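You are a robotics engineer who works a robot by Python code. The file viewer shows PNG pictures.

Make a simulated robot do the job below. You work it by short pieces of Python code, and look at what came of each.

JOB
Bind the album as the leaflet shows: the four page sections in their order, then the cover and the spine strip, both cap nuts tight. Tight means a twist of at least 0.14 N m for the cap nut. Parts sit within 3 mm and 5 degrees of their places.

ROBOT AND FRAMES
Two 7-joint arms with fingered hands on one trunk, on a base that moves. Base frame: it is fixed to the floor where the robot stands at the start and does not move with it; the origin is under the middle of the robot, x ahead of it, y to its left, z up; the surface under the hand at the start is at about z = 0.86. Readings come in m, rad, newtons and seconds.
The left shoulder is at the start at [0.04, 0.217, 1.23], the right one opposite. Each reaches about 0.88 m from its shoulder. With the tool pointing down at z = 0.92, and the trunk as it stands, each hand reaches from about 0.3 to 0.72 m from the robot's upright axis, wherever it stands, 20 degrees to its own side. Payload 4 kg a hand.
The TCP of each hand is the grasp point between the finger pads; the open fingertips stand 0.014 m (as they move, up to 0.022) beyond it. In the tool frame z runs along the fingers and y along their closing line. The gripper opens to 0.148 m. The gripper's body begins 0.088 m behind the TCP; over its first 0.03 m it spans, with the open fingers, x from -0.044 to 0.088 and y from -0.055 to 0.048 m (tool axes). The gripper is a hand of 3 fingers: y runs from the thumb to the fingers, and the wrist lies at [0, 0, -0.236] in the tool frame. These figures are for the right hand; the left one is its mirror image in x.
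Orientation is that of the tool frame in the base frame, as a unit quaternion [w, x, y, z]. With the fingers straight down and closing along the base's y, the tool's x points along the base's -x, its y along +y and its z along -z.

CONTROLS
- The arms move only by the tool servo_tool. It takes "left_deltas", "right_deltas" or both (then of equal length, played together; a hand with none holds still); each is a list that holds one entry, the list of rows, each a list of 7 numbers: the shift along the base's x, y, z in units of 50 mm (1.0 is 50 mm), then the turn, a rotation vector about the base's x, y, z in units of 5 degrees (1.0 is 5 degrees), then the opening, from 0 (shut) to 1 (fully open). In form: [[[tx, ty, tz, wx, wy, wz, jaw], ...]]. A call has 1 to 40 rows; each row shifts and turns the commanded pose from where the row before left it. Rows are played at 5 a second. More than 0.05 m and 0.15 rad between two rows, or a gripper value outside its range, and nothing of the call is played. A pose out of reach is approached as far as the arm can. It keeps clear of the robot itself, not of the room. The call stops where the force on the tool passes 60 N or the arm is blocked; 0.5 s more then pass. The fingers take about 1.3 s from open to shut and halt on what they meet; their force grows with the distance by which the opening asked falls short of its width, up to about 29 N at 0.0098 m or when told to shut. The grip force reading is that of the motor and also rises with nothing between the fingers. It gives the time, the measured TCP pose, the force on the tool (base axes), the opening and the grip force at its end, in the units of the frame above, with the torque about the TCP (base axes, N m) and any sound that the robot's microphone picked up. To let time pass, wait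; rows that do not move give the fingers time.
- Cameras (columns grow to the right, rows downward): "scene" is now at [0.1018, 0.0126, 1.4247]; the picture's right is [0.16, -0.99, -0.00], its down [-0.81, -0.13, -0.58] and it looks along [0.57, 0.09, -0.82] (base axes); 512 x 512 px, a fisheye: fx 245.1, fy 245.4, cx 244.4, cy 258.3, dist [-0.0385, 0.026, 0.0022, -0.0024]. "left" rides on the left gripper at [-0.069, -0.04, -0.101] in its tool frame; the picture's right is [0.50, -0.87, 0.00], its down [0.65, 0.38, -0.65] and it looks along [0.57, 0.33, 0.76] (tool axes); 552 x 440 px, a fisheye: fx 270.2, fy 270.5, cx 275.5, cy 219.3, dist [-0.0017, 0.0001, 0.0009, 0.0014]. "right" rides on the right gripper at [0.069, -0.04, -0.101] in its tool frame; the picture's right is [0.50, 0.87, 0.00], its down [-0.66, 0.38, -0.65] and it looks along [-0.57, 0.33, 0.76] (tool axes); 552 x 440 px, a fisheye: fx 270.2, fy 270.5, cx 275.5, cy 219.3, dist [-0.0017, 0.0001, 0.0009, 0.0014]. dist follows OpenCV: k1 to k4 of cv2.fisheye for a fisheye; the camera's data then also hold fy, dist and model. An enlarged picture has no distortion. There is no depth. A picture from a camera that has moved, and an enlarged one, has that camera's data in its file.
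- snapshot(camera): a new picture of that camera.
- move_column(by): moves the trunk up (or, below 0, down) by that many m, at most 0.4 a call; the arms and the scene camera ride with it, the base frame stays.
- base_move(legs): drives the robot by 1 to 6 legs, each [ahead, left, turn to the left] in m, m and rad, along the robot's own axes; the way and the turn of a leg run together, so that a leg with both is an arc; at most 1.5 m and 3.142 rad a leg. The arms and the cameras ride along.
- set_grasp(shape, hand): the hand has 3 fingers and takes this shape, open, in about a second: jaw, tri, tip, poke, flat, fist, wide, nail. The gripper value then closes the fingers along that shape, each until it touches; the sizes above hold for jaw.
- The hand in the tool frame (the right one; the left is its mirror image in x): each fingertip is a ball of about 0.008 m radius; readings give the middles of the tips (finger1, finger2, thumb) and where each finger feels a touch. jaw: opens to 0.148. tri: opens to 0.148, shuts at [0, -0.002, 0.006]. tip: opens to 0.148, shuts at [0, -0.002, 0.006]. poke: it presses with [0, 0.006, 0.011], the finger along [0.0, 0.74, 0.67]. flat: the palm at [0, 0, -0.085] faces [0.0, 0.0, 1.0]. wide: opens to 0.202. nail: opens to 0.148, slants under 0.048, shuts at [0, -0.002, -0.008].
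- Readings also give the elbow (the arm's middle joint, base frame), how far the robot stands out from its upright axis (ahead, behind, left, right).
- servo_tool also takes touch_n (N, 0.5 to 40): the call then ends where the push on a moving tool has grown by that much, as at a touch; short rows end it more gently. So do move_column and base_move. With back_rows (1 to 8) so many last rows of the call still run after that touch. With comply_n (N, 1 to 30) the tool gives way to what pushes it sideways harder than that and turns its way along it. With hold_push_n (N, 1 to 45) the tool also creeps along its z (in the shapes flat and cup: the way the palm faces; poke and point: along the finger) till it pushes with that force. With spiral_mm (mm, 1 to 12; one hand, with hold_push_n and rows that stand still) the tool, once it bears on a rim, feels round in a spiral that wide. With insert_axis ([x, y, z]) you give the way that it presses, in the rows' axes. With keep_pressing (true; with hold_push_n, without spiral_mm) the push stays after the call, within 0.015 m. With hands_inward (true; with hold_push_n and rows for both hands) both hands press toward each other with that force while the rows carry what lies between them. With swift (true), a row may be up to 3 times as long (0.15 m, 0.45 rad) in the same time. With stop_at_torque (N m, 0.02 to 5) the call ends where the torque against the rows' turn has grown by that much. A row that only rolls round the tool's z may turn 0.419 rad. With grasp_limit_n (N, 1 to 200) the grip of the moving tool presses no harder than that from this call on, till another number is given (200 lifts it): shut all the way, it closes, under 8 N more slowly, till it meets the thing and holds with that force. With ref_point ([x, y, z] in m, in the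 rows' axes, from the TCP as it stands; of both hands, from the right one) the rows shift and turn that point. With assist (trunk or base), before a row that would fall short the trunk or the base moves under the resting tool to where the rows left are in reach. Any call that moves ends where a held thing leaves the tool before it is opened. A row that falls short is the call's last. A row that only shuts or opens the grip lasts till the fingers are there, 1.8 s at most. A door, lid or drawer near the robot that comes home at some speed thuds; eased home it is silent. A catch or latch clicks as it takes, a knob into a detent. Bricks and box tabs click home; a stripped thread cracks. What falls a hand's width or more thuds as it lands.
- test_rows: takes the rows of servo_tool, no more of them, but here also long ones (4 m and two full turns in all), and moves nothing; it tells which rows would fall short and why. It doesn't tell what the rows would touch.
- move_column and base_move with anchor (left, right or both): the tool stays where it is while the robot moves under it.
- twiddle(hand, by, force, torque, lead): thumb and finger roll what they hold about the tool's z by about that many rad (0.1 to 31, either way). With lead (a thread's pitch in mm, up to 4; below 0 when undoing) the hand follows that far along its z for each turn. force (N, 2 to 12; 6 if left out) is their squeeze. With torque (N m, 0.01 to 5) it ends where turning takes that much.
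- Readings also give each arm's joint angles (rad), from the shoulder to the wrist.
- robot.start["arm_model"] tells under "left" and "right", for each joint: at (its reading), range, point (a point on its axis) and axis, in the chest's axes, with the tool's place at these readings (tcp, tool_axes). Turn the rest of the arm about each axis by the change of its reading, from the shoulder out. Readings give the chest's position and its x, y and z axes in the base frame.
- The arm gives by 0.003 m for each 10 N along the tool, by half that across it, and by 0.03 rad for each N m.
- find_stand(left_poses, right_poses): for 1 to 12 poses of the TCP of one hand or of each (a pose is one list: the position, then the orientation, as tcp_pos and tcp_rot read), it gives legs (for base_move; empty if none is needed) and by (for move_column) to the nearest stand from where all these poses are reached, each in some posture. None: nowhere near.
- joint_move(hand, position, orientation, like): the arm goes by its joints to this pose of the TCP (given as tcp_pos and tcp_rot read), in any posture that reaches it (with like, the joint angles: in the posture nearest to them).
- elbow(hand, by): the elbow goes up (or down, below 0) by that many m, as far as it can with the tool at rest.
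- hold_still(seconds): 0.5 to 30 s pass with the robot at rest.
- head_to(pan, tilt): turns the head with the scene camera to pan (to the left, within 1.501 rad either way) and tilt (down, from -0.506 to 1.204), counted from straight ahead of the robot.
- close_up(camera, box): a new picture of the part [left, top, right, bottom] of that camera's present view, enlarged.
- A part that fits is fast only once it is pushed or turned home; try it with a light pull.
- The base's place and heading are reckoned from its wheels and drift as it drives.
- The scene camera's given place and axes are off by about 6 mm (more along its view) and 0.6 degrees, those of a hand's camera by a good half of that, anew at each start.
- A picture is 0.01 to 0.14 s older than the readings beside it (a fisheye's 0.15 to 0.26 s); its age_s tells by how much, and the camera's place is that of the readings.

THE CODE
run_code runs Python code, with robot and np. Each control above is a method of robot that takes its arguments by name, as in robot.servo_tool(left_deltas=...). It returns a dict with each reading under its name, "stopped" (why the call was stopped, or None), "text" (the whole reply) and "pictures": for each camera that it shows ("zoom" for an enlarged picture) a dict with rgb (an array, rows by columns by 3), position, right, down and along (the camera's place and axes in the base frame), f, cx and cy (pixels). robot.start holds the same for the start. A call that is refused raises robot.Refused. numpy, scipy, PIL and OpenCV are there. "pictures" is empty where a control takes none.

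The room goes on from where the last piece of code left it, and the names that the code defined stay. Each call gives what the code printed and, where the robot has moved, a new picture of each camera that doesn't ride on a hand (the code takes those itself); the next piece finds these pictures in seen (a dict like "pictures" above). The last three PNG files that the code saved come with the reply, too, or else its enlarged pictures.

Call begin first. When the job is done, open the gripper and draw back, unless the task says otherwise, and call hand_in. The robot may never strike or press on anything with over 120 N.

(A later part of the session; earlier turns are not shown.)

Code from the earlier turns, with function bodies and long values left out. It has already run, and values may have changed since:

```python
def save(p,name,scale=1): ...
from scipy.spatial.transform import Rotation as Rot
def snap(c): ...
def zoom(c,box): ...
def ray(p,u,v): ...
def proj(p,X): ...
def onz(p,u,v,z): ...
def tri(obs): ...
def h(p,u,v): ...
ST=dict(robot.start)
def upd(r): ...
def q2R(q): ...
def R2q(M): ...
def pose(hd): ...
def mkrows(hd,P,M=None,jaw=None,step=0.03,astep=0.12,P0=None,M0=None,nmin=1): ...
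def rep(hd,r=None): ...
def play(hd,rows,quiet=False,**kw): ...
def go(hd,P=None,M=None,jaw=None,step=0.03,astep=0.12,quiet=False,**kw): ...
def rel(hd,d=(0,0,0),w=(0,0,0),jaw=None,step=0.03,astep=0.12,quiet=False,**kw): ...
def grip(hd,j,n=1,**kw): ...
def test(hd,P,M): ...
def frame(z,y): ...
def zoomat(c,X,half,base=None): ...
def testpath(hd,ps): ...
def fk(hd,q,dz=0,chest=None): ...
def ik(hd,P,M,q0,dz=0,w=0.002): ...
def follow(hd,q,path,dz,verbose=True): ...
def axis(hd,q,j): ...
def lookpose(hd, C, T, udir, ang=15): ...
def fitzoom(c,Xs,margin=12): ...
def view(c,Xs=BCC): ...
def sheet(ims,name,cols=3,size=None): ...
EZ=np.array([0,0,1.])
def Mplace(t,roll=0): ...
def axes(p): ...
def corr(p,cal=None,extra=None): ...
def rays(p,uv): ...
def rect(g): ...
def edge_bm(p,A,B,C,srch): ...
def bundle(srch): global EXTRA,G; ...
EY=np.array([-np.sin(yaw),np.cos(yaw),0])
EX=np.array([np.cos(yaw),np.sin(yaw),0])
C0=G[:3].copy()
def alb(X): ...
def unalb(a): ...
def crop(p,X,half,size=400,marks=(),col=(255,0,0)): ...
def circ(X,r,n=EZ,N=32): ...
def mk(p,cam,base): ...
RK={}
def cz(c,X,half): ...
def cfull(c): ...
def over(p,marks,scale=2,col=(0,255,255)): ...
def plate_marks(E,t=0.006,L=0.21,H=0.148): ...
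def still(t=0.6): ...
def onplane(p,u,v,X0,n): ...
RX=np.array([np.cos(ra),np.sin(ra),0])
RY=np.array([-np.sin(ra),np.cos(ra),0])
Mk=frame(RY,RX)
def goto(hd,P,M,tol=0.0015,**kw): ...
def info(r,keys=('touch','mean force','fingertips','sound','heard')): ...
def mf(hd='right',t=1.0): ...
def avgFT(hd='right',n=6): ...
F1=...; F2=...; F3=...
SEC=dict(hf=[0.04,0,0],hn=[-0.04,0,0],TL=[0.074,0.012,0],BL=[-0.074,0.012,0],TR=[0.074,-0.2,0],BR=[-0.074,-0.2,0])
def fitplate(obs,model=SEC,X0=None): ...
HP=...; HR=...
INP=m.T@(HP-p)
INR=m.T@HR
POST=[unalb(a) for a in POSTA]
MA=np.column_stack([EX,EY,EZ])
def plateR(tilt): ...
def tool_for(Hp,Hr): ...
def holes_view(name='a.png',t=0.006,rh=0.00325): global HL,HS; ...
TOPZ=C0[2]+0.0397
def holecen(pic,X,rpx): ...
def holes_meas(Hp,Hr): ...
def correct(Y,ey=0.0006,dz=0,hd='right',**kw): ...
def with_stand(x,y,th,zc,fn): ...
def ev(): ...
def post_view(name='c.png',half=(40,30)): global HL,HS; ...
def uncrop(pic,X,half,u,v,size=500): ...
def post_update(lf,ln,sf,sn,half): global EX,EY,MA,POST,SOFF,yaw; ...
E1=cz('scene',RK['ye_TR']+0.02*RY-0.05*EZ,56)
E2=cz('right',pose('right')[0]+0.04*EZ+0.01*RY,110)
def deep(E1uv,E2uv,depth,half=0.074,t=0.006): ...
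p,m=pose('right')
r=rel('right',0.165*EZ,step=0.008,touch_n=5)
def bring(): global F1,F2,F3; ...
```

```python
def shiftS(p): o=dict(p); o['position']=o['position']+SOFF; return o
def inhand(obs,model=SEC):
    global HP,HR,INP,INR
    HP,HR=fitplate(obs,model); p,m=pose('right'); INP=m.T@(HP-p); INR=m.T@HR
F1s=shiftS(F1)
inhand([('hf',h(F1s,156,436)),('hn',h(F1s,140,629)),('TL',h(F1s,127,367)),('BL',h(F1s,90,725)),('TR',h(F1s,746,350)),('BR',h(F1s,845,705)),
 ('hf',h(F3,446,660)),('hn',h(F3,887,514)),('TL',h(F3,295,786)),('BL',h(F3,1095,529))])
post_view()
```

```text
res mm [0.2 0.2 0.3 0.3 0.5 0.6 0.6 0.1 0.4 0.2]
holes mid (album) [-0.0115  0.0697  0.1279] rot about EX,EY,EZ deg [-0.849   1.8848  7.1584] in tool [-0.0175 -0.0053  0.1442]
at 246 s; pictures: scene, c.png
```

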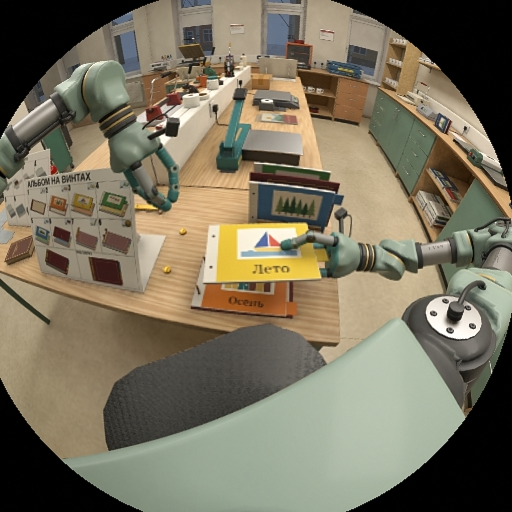

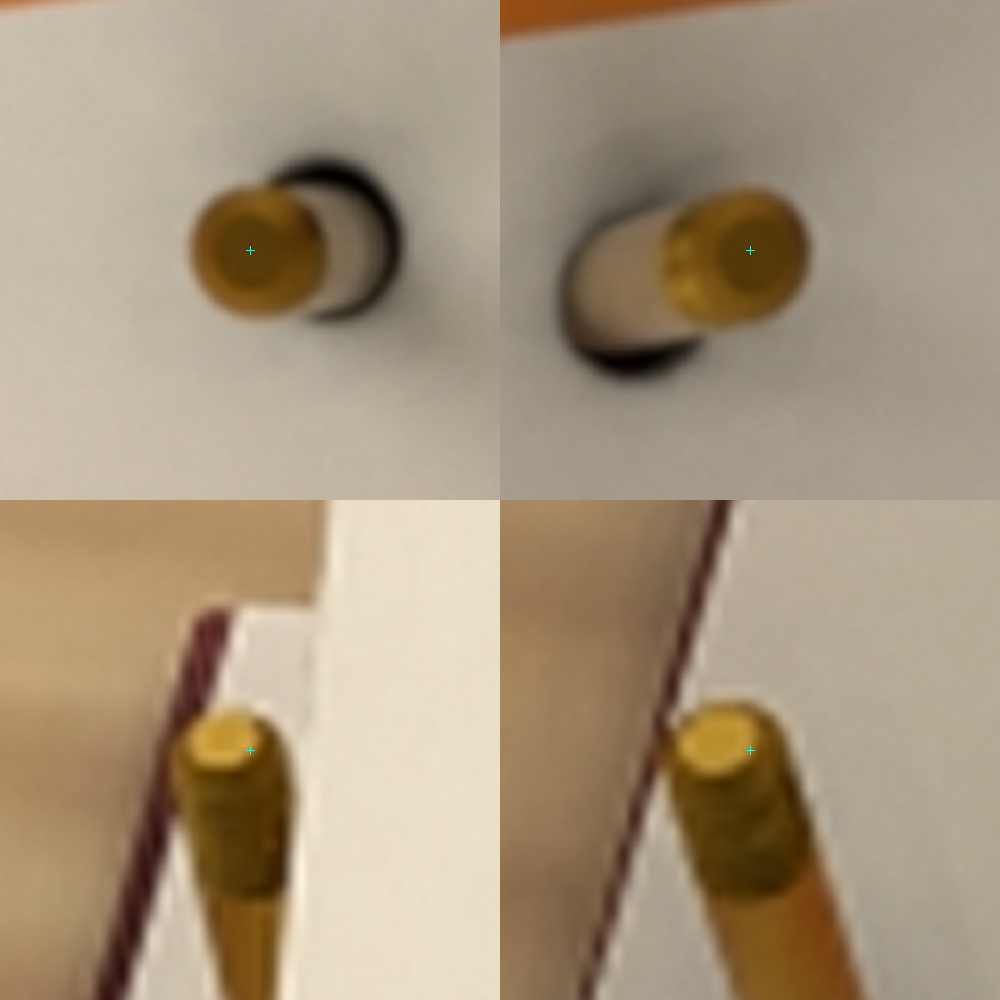

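```python
post_update((251,250),(754,249),(225,741),(718,745),(40,30))
def holes_view(name='a.png'):
    global HL,HS
    still(); p,m=pose('right'); Hp=p+m@INP; Hr=m@INR
    HL=cz('left',np.mean(POST,0),52); HS=shiftS(cz('scene',np.mean(POST,0),36)); ims=[]
    for pic,half in((HL,36),(HS,26)):
        for P_ in POST:
            T_=np.r_[P_[:2],TOPZ]; ims.append(crop(pic,T_+0.003*EZ,half,400,[T_],(0,255,255)))
    sheet(ims,name,2,400); return Hp,Hr
def hover(tilt=8,t=0.006):
    PM=np.mean(POST,0)
    P,M=tool_for(np.r_[PM[:2],TOPZ+t+0.02]+0.0006*EY,plateR(tilt)); go('right',P,M,step=0.01,astep=0.03,quiet=True)
    P,M=tool_for(np.r_[PM[:2],TOPZ+t+0.006]+0.0006*EY,plateR(tilt)); go('right',P,M,step=0.005,touch_n=2)
    Y=holes_meas(*holes_view('a.png'))
    correct(Y,dz=-(Y[:,2].mean()-TOPZ-t-0.002))
    Y=holes_meas(*holes_view('b.png')); print(ST['right_joint angles']); return Y
Y=hover()
```

```text
moved mm [-0.0257 -0.018   0.    ] scene off [ 0.0837 -1.0237 -0.4073]
moved mm [-0.1502 -0.0593  0.    ] scene off [ 0.1768 -1.169  -0.3915]
spacing 0.08042450280127107 yaw 8.866789850547105
right t=249.0 p [ 0.3651 -0.0412  0.9287] z [-0.0293  0.9916 -0.1263] y [ 0.0514 -0.1247 -0.9909] F [0.5, 0.2, -0.7] T [-0.07, -0.01, 0.02] w 0.0083 gf 29.2 
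    right_touch: [-, -, [0.0002, -0.0074, 0.0045]]
hole-post mm EX 0.05 EY 0.65 | top over tip 10.8 | tri err 0.14
hole-post mm EX 0.06 EY 1.00 | top over tip 10.7 | tri err 0.12
corr mm [-0.0231 -0.2329 -2.7225] yaw 0.24669435541920812
hole-post mm EX 1.25 EY 0.25 | top over tip 7.5 | tri err 0.15
hole-post mm EX 1.26 EY 0.62 | top over tip 7.3 | tri err 0.10
[1.028, 1.492, -1.92, 2.386, -1.674, -0.522, -0.367]
at 251 s; pictures: scene, a.png, b.png
```

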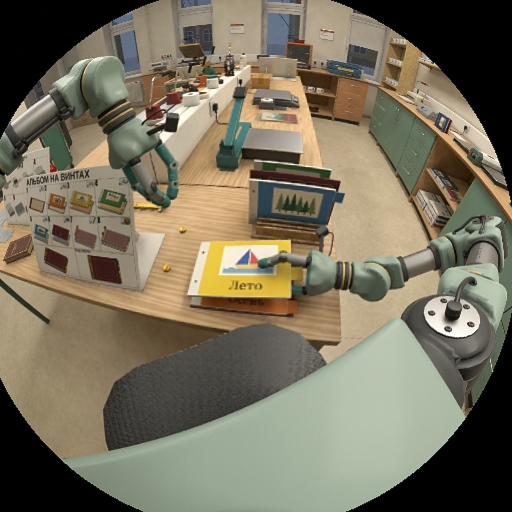

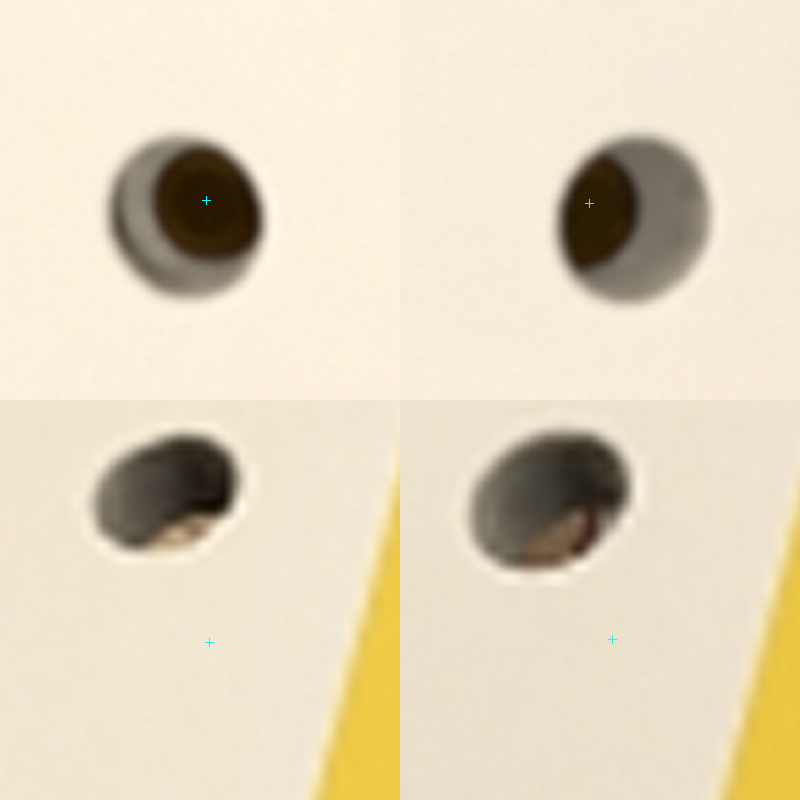

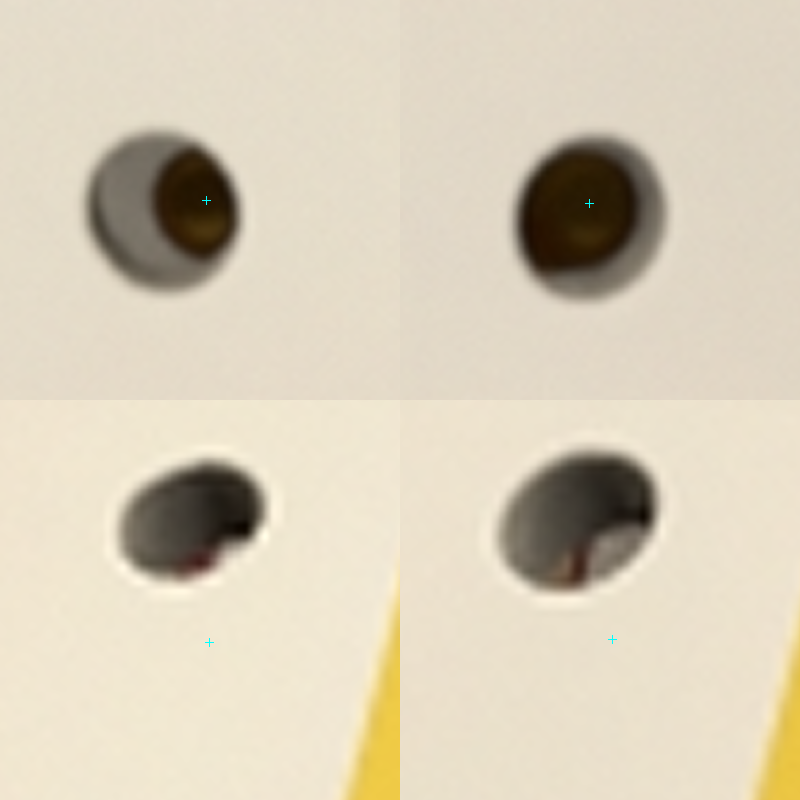

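```python
def settle(Y,t=0.006,n=4,tol=0.0006):
    for i in range(n):
        e=MA.T@(Y.mean(0)-np.mean(POST,0)-0.0006*EY); d=(Y[0]-Y[1])@EY
        if np.hypot(e[0],e[1])<tol and abs(d)<0.0007: return Y,True
        gap=Y[:,2].mean()-TOPZ-t
        if abs(d)<0.0007: rel('right',-0.8*(e[0]*EX+e[1]*EY)-(gap-0.0015)*EZ*0.8,quiet=True)
        else: correct(Y,dz=-(gap-0.0015)*0.8)
        Y=holes_meas(*holes_view('a.png'))
    return Y,False
Y,ok=settle(Y); print(ok)
if ok:
    r=rel('right',-0.009*EZ,step=0.002,touch_n=2.0); holes_view('b.png'); avgFT(n=2)
```

```text
hole-post mm EX -0.21 EY 0.36 | top over tip 7.5 | tri err 0.08
hole-post mm EX -0.23 EY 0.77 | top over tip 7.4 | tri err 0.08
True
right t=253.6 p [ 0.3652 -0.0425  0.916 ] z [-0.0278  0.9914 -0.1278] y [ 0.0528 -0.1262 -0.9906] F [-0.6, -0.6, -1.8] T [-0.07, -0.02, 0.02] w 0.0083 gf 29.0 
    right_touch: [-, -, [0.0002, -0.0069, 0.0049]]
F [ 0.3  -0.43 -1.6 ] T [-0.07  -0.025  0.005] tips [[0.0044, 0.0045, 0.004], [-0.0057, 0.0036, 0.0039], [-0.0001, -0.0118, 0.0044]] w 0.0083 gf 29.6
at 255 s; pictures: scene, a.png, b.png
```

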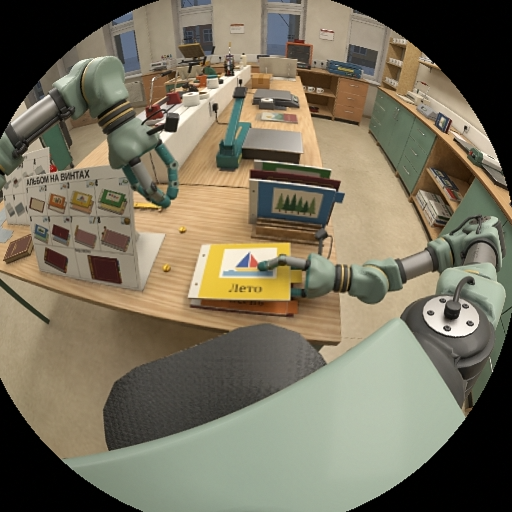

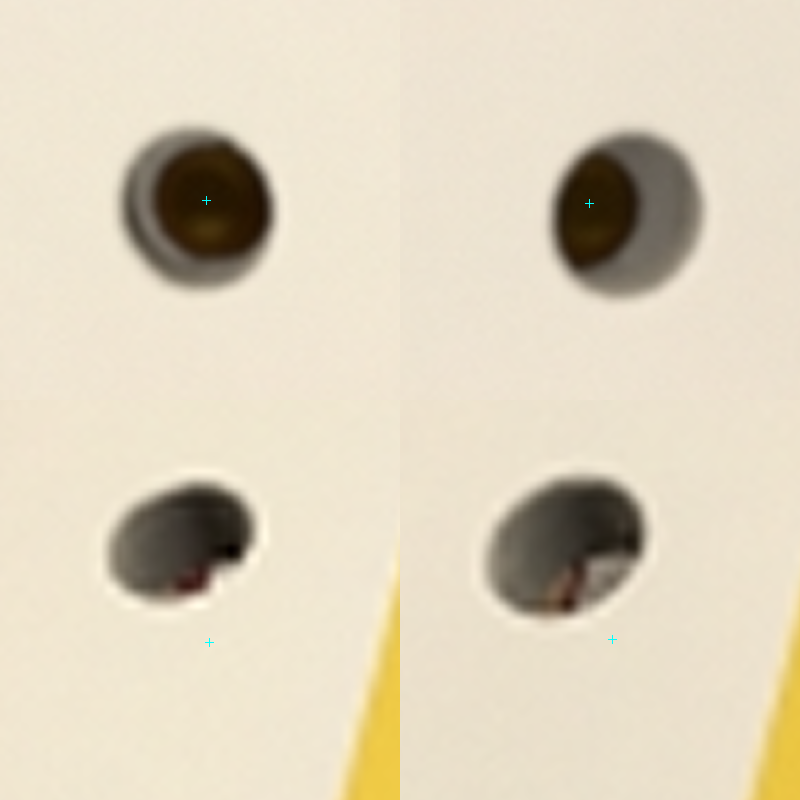

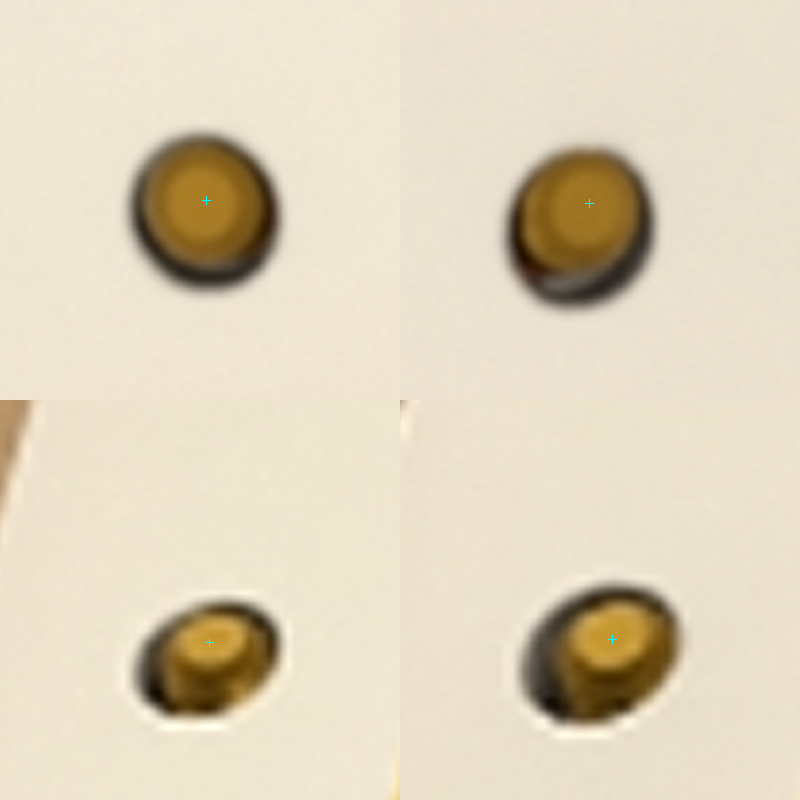

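```python
def release(stack,depth=0.057):
    z0=0.903+stack; p,m=pose('right')
    if p[2]>z0+0.001:
        r=rel('right',(z0-p[2])*EZ,step=0.002,touch_n=3.0)
        if r['stopped']: return r
    grip('right',0.17,n=2,quiet=True); mf()
    a=cz('scene',C0+[0,-0.02,0.03],66); save(over(a,[]),'a.png')
    k=(depth-0.012)/0.045
    for d,dz,w in ((0.012*k,0.001,4),(0.024*k,0.007,9),(0.009*k,0.004,4)):
        r=rel('right',-d*EY-dz*EZ,-w*EX,step=0.003,astep=0.02,touch_n=3.0)
        if r['stopped']: return r
    r=rel('right',-0.045*EY,step=0.003,touch_n=3.0); mf()
    a=cz('scene',C0+[0,-0.02,0.03],66); save(over(shiftS(a),[np.r_[P_[:2],TOPZ] for P_ in POST]),'b.png'); return r
p,m=pose('right')
testpath('right',[(p-0.008*EZ,m),(p-0.02*EZ-0.045*EY,Rot.from_rotvec(-np.radians(17)*EX).as_matrix()@m),(p-0.02*EZ-0.09*EY,Rot.from_rotvec(-np.radians(17)*EX).as_matrix()@m)])
r=release(0.006)
```

```text
3 every row is in reach
right fingertips at the last pose, as now bent (base frame): [[0.383, -0.129, 0.891], [0.373, -0.13, 0.89], [0.377, -0.122, 0.905]]
right t=256.5 p [ 0.3641 -0.0429  0.9094] z [-0.0281  0.9918 -0.125 ] y [ 0.0499 -0.1235 -0.9911] F [0.2, -0.4, -1.3] T [-0.01, 0.01, 0.07] w 0.0082 gf 29.0 
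    right_touch: [-, -, [0.0004, -0.0076, 0.0053]]
right meanF [0.2, -0.44, -0.84] T [-0.04, -0.01, -0.02] tips [[0.0162, 0.0096, 0.0059], [-0.018, 0.0109, 0.006], [0.0008, -0.0204, 0.0059]] touch [[0.017, 0.0024, 0.0057], None, None] w 0.0254 gf 0.0
right t=260.7 p [ 0.3666 -0.0543  0.908 ] z [-0.0269  0.9818 -0.1881] y [ 0.0608 -0.1862 -0.9806] F [0.1, 0.5, -1.7] T [0.02, 0.02, -0.01] w 0.0254 gf 0.1 
    right_touch: [[0.0176, 0.0035, 0.0071], -, -]
right t=263.1 p [ 0.3704 -0.0781  0.9016] z [-0.0235  0.9398 -0.3409] y [ 0.0787 -0.3382 -0.9378] F [-0.6, -0.5, -0.5] T [-0.01, 0.01, 0.01] w 0.0255 gf 0.0 
    right_touch: [[0.018, 0.0035, 0.004], -, -]
right t=265.5 p [ 0.373  -0.0875  0.8965] z [-0.0198  0.9117 -0.4103] y [ 0.0895 -0.4071 -0.909 ] F [-0.1, -0.4, -0.5] T [-0.01, 0.02, -0.03] w 0.0253 gf 0.1 
    right_touch: [[0.0177, 0.0032, 0.0046], -, -]
right t=269.0 p [ 0.3794 -0.1307  0.8965] z [-0.0198  0.9117 -0.4103] y [ 0.0895 -0.4071 -0.909 ] F [0.0, -1.1, -0.4] T [-0.01, 0.02, 0.02] w 0.0255 gf 0.1 
    right_touch: [-, [-0.0179, 0.005, 0.0121], -]
right meanF [0.28, -0.75, -0.7] T [0.0, -0.05, 0.02] tips [[0.0178, 0.0093, 0.0067], [-0.0185, 0.0107, 0.0063], [0.0008, -0.0204, 0.0059]] touch [None, [-0.0183, 0.0064, 0.0126], None] w 0.0262 gf 0.0
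at 270 s; pictures: scene, a.png, b.png
```

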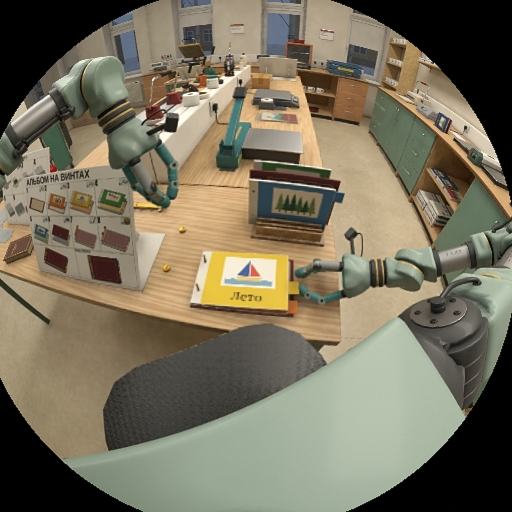

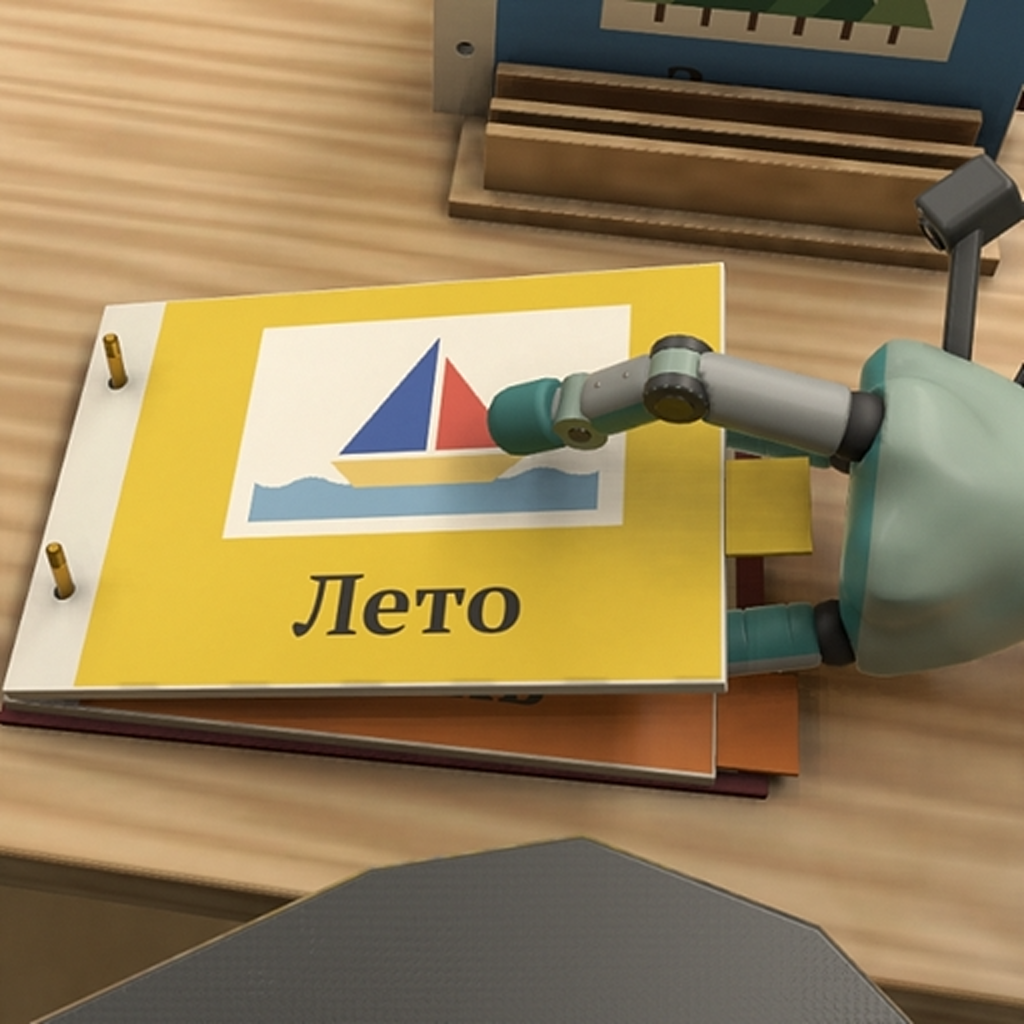

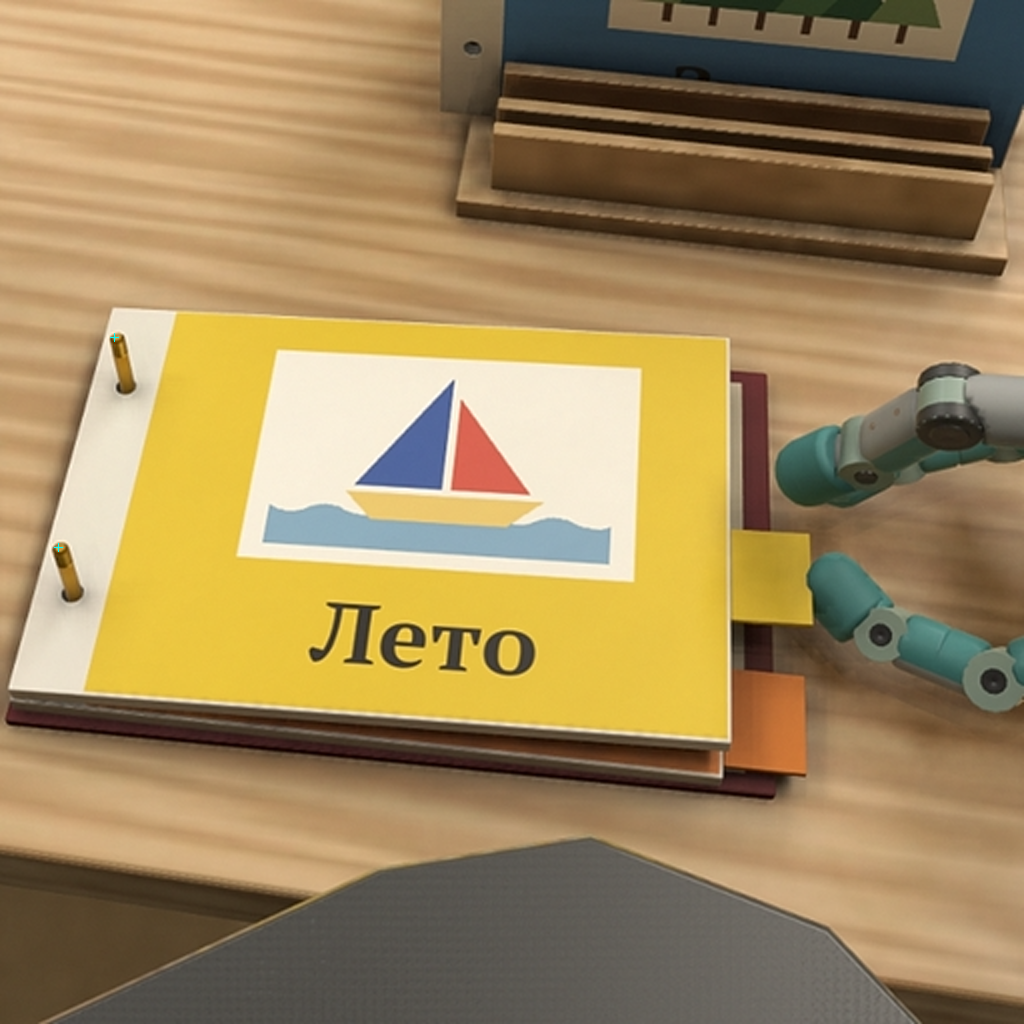

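```python
r=rel('right',-0.012*EY-0.002*EZ,step=0.002,touch_n=3.0); mf()
a=cz('scene',C0+[0,-0.02,0.03],66); save(over(shiftS(a),[np.r_[P_[:2],TOPZ] for P_ in POST]),'b.png')
def to_rack(P):
    rel('right',-0.03*EY+0.06*EZ,quiet=True)
    go('right',[0.43,-0.27,1.0],Mplace(5,-45),jaw=0.14,quiet=True)
    go('right',[0.52,-0.29,0.98],Mk,quiet=True)
to_rack(None)
r=upd(robot.move_column(by=-0.05,anchor='both')); rep('right',r); rep('left'); print(ST['chest position'])
GP=RK['gr_TR']+0.001*RY+0.007*RX+0.015*RY; GP[2]=0.9435
testpath('right',[(GP-0.065*RY,Mk),(GP,Mk),(GP-0.05*RY,Mk),(GP-0.01*RY+0.19*EZ,Mk)])
```

```text
right t=271.9 p [ 0.3813 -0.1436  0.8943] z [-0.0187  0.9118 -0.4103] y [ 0.0878 -0.4072 -0.9091] F [-0.1, 0.0, -0.2] T [0.0, -0.02, -0.02] w 0.0262 gf 0.2 
right meanF [-0.21, -0.1, 0.19] T [0.0, 0.02, -0.01] tips [[0.0178, 0.0093, 0.0067], [-0.0171, 0.01, 0.0051], [0.0008, -0.0204, 0.0059]] touch None w 0.0262 gf 0.0
right t=279.6 p [ 0.519  -0.2916  0.9797] z [-0.1088  0.9941  0.0032] y [ 0.9941  0.1088 -0.0028] F [-0.3, 0.3, 0.1] T [-0.03, -0.05, -0.02] w 0.0212 gf 0.0 
left t=279.6 p [0.3486 0.1438 1.0966] z [-0.0292 -0.3569 -0.9337] y [ 0.8575  0.471  -0.2069] F [-0.5, 0.2, -0.4] T [-0.01, -0.01, 0.0] w 0.0082 gf 0.1 
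[-0.0287, -0.1178, 1.1043]
6 every row is in reach
right fingertips at the last pose, as now bent (base frame): [[0.676, -0.15, 1.15], [0.677, -0.15, 1.118], [0.65, -0.153, 1.134]]
at 280 s; pictures: scene, b.png
```

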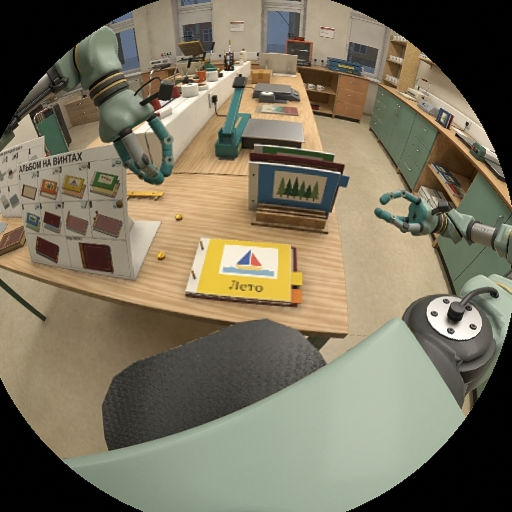

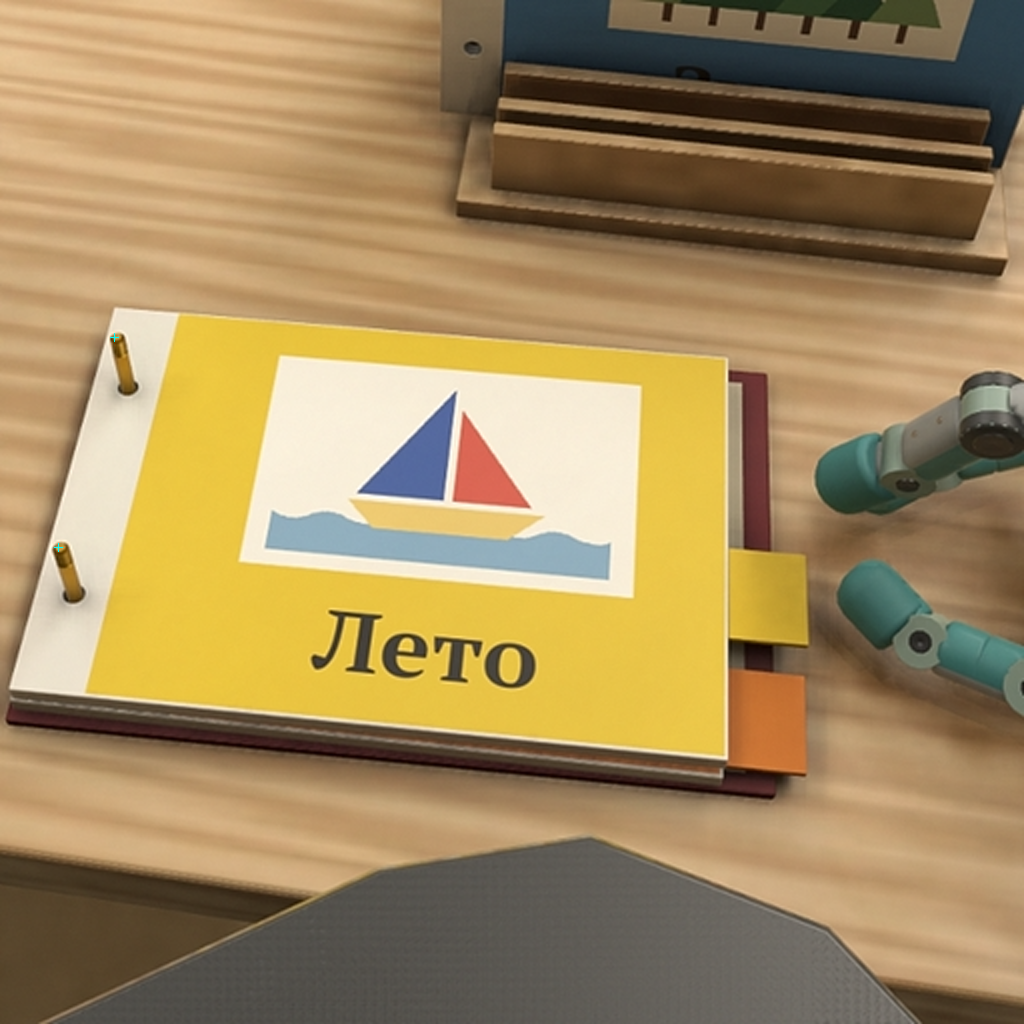

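```python
def pullout(GP,dist,ref):
    global E1,E2
    go('right',GP-0.075*RY+0.01*EZ,Mk,quiet=True,jaw=0.14)
    goto('right',GP-0.06*RY,Mk)
    r=rel('right',0.06*RY,step=0.005,touch_n=2.5); mf()
    if r['stopped']: return r
    grip('right',0.0,n=2,grasp_limit_n=12)
    r=rel('right',-dist*RY,step=0.006,touch_n=6)
    grip('right',0.14,n=2,quiet=True); still()
    E1=shiftS(cz('scene',ref+0.02*RY-0.05*EZ,56)); save(over(E1,[]),'a.png')
    E2=cz('right',pose('right')[0]+0.04*EZ+0.01*RY,110); save(over(E2,[]),'b.png'); return r
r=pullout(GP,0.05,RK['gr_TR'])
```

```text
right t=282.7 p [ 0.6733 -0.2073  0.945 ] z [-0.1009  0.9949 -0.001 ] y [0.9949 0.1009 0.0009] F [-0.4, -0.7, 0.8] T [0.03, 0.0, -0.03] w 0.0212 gf 0.0 
right t=286.3 p [ 0.6666 -0.1478  0.9439] z [-0.0989  0.9951 -0.0011] y [0.9951 0.0989 0.0029] F [0.0, -0.6, -0.3] T [0.02, 0.0, 0.03] w 0.0212 gf 0.1 
right meanF [-0.09, 0.28, -0.41] T [-0.03, -0.03, 0.0] tips [[0.0158, 0.0088, 0.0049], [-0.0167, 0.0093, 0.0056], [-0.0005, -0.0178, 0.0047]] touch None w 0.0212 gf 0.0
right t=288.6 p [ 0.6658 -0.1474  0.945 ] z [-0.1009  0.9949 -0.001 ] y [0.9949 0.1009 0.0009] F [-0.1, 1.1, 0.5] T [-0.04, 0.01, 0.0] w 0.0069 gf 12.2 
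    right_touch: [[0.0016, 0.0013, 0.0047], -, [-0.0007, -0.0077, 0.0049]]
right t=291.1 p [ 0.6726 -0.1964  0.9443] z [-0.1018  0.9948 -0.0021] y [0.9948 0.1018 0.0019] F [-0.5, 0.5, 0.0] T [-0.01, 0.03, 0.04] w 0.0068 gf 12.0 
    right_touch: [[0.0023, 0.001, 0.0046], -, [0.0, -0.0073, 0.0055]]
at 293 s; pictures: scene, a.png, b.png
```

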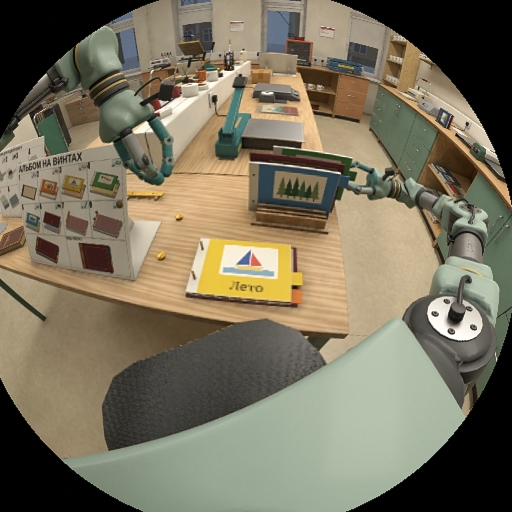

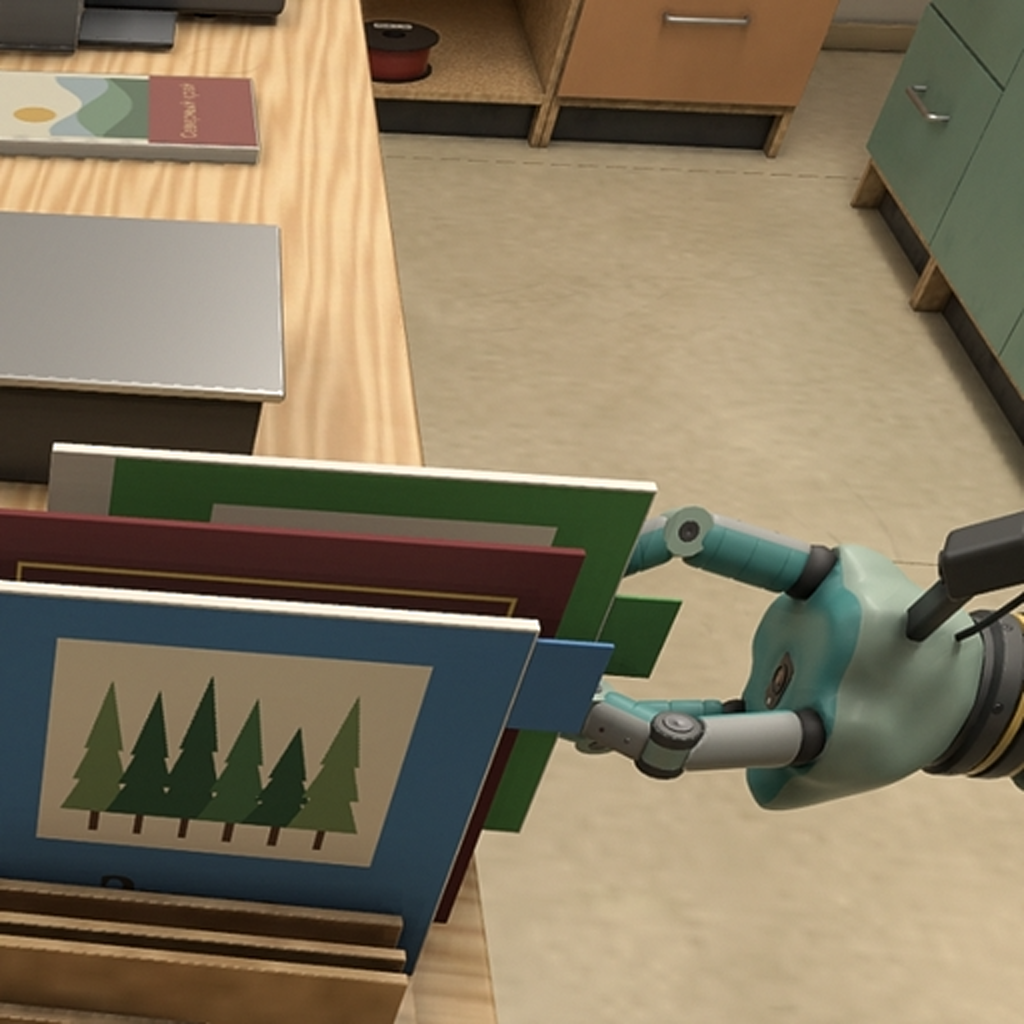

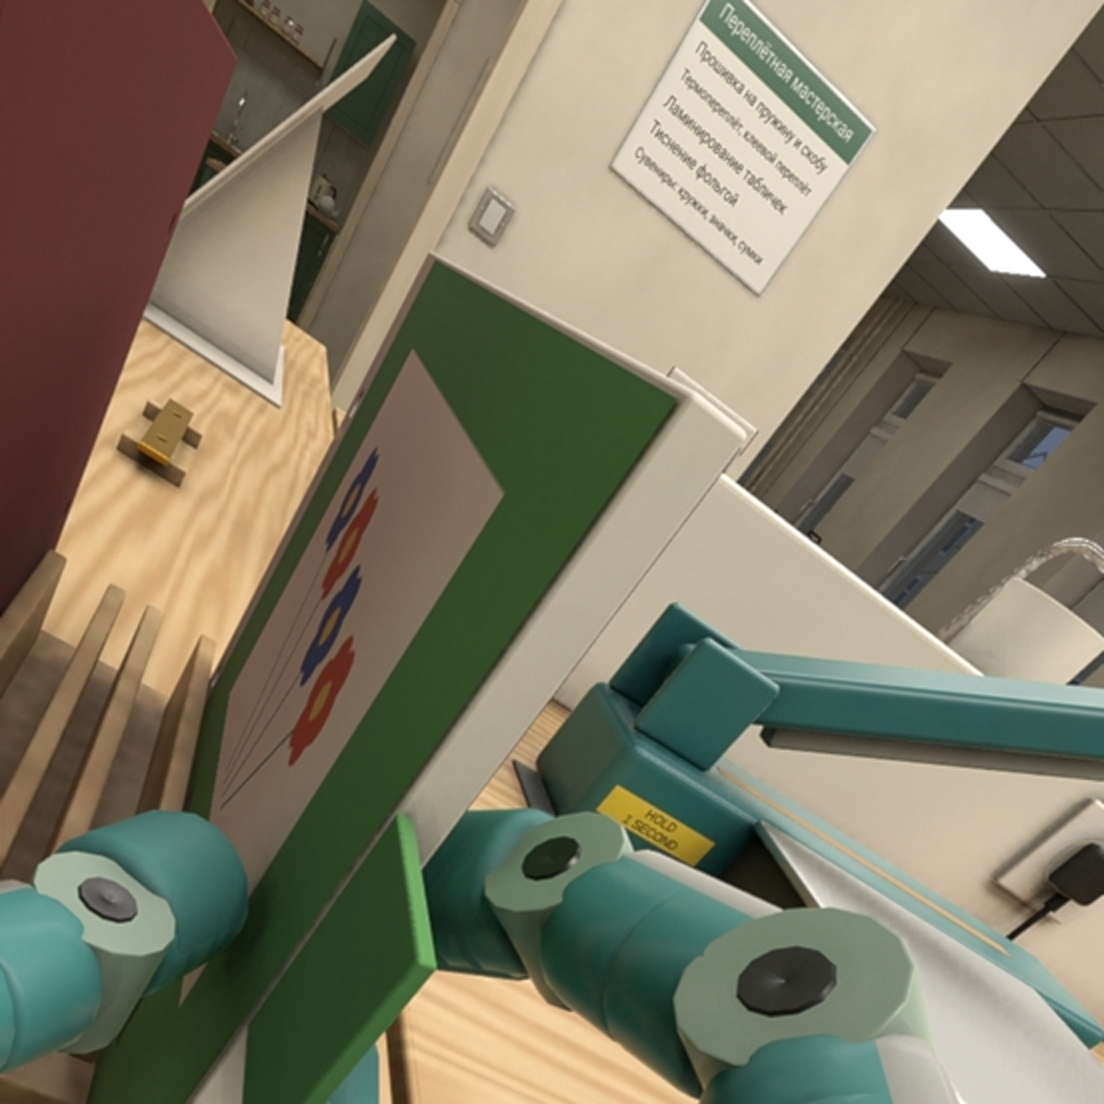

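```python
r=deep((657,492),(689,389),0.059)
if not r['stopped']:
    r=grip('right',0.0,n=2,grasp_limit_n=200)
    r=rel('right',0.022*EZ,step=0.003,touch_n=5); avgFT(n=3)
    save(over(cz('scene',RK['gr_TR']+0.05*RY-0.05*EZ,56),[]),'a.png')
```

```text
corner [ 0.6661 -0.2134  1.0181] [0.00026105151747824964, 0.0002613674264115456] in tool [ 0.0738 -0.008  -0.0159]
shift -0.0002315343747742865 -0.0010238846517741157 0.038082557029338104
right t=295.8 p [ 0.6666 -0.1595  0.9448] z [-0.1018  0.9948  0.    ] y [0.9948 0.1018 0.    ] F [0.3, -0.2, -1.0] T [0.01, 0.0, 0.0] w 0.0213 gf 0.0 
right meanF [-0.12, -0.12, -0.12] T [-0.04, 0.01, 0.0] tips [[0.0159, 0.0102, 0.0053], [-0.0156, 0.0088, 0.006], [-0.0001, -0.0182, 0.0056]] touch None w 0.0213 gf 0.0
right t=298.2 p [ 0.6666 -0.1593  0.9449] z [-0.1009  0.9949 -0.001 ] y [0.9949 0.1009 0.0009] F [-0.9, 0.8, 0.4] T [0.01, 0.0, 0.02] w 0.0069 gf 28.9 
    right_touch: [-, -, [0.0, -0.0072, 0.0052]]
right t=300.4 p [ 0.6669 -0.159   0.9664] z [-0.1018  0.9948 -0.0021] y [0.9948 0.1018 0.0019] F [0.3, 0.1, -1.3] T [-0.08, 0.01, 0.01] w 0.0069 gf 29.3 
    right_touch: [-, -, [0.0004, -0.0075, 0.0047]]
F [-0.0233 -0.0367 -1.4333] T [-0.0767 -0.02   -0.0033] tips [[0.0039, 0.0042, 0.0047], [-0.0043, 0.004, 0.0037], [-0.0001, -0.0114, 0.0048]] w 0.0069 gf 28.9
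at 302 s; pictures: scene, a.png
```

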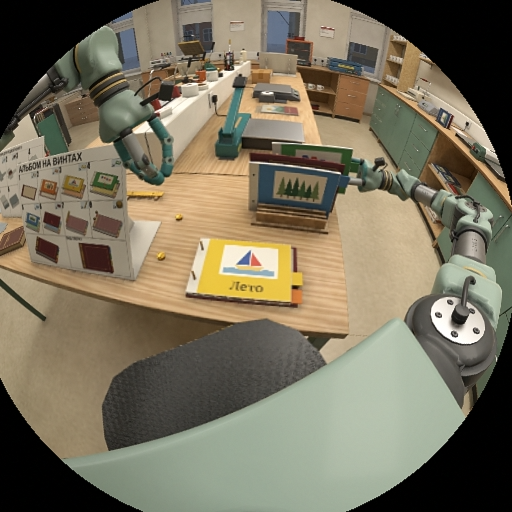

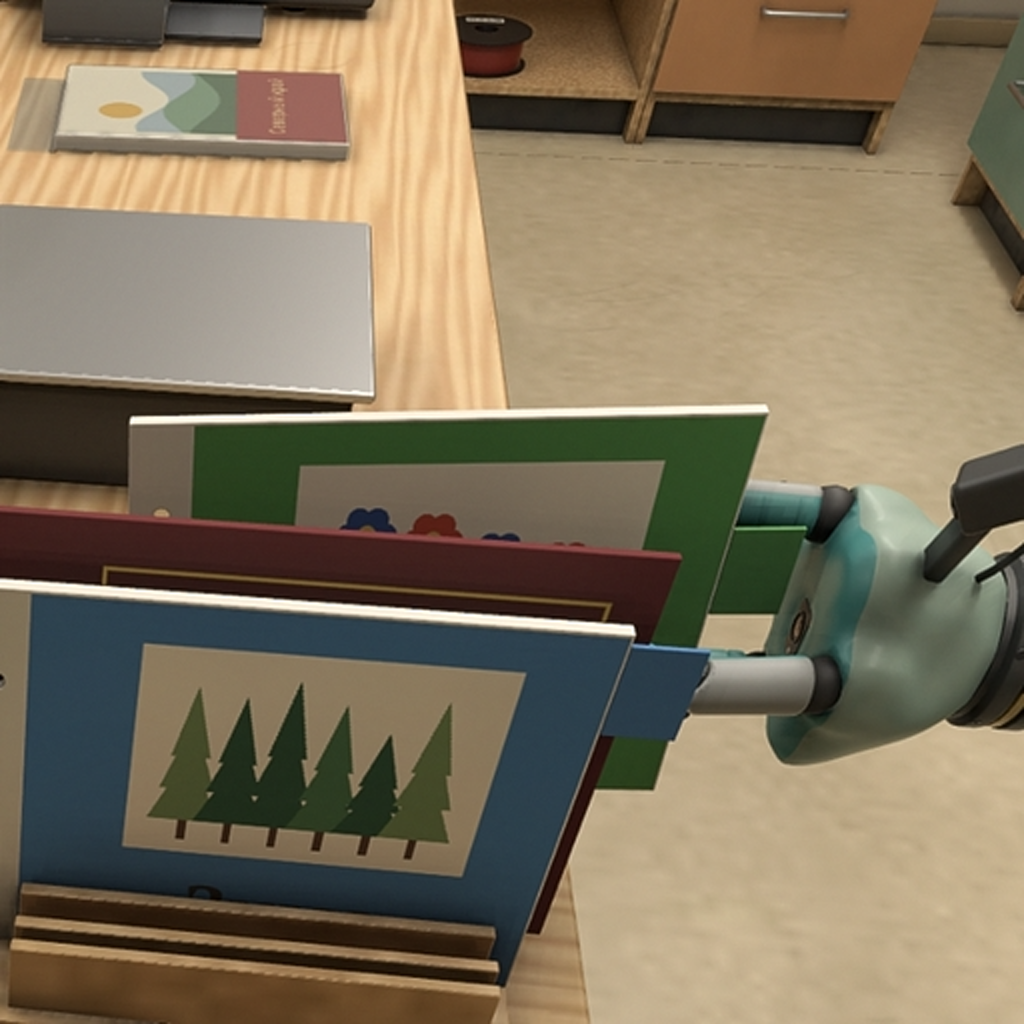

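```python
r=rel('right',0.175*EZ,step=0.008,touch_n=5)
save(over(cz('scene',pose('right')[0]+0.05*RY-0.05*EZ,75),[]),'c.png')
if not r['stopped']:
    r=go('right',[0.45,-0.16,1.14],Mplace(0,-90),step=0.012,astep=0.04)
    r=upd(robot.move_column(by=0.07,anchor='both')); rep('right',r); print(ST['chest position'])
    bring()
```

```text
right t=309.5 p [ 0.6685 -0.1582  1.1418] z [-0.0989  0.9951  0.003 ] y [ 0.9951  0.0989 -0.0009] F [-0.2, -0.3, -1.1] T [-0.06, 0.0, 0.0] w 0.0069 gf 28.7 
    right_touch: [-, -, [0.0002, -0.0067, 0.0051]]
right t=313.7 p [ 0.4481 -0.1617  1.1408] z [-0.1555  0.9878 -0.002 ] y [ 0.9878  0.1555 -0.0002] F [0.3, 0.5, -1.8] T [-0.07, 0.0, -0.03] w 0.0069 gf 29.1 
    right_touch: [-, -, [0.0004, -0.0068, 0.0056]]
right t=315.5 p [ 0.4489 -0.1607  1.1401] z [-0.1545  0.988  -0.0029] y [ 0.988   0.1545 -0.0012] F [0.2, -0.9, -1.5] T [-0.11, 0.01, 0.02] w 0.0069 gf 28.7 
    right_touch: [-, -, [-0.0002, -0.0068, 0.0046]]
[-0.0293, -0.1188, 1.1706]
right t=324.0 p [ 0.3809 -0.0795  0.9855] z [-0.1466  0.9892 -0.0016] y [ 0.0029 -0.0012 -1.    ] F [-0.7, -0.1, -1.6] T [-0.07, 0.0, 0.0] w 0.0069 gf 29.1 
    right_touch: [-, -, [-0.0003, -0.0062, 0.0055]]
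F [ 0.09   0.025 -1.415] T [-0.06  -0.015  0.015] tips [[0.0039, 0.0042, 0.0047], [-0.0043, 0.004, 0.0037], [-0.0001, -0.0114, 0.0048]] w 0.0069 gf 28.8
[0.965, 1.614, -1.78, 2.269, -2.262, -0.73, 0.426]
at 325 s; pictures: scene, c.png, a.png, b.png
```

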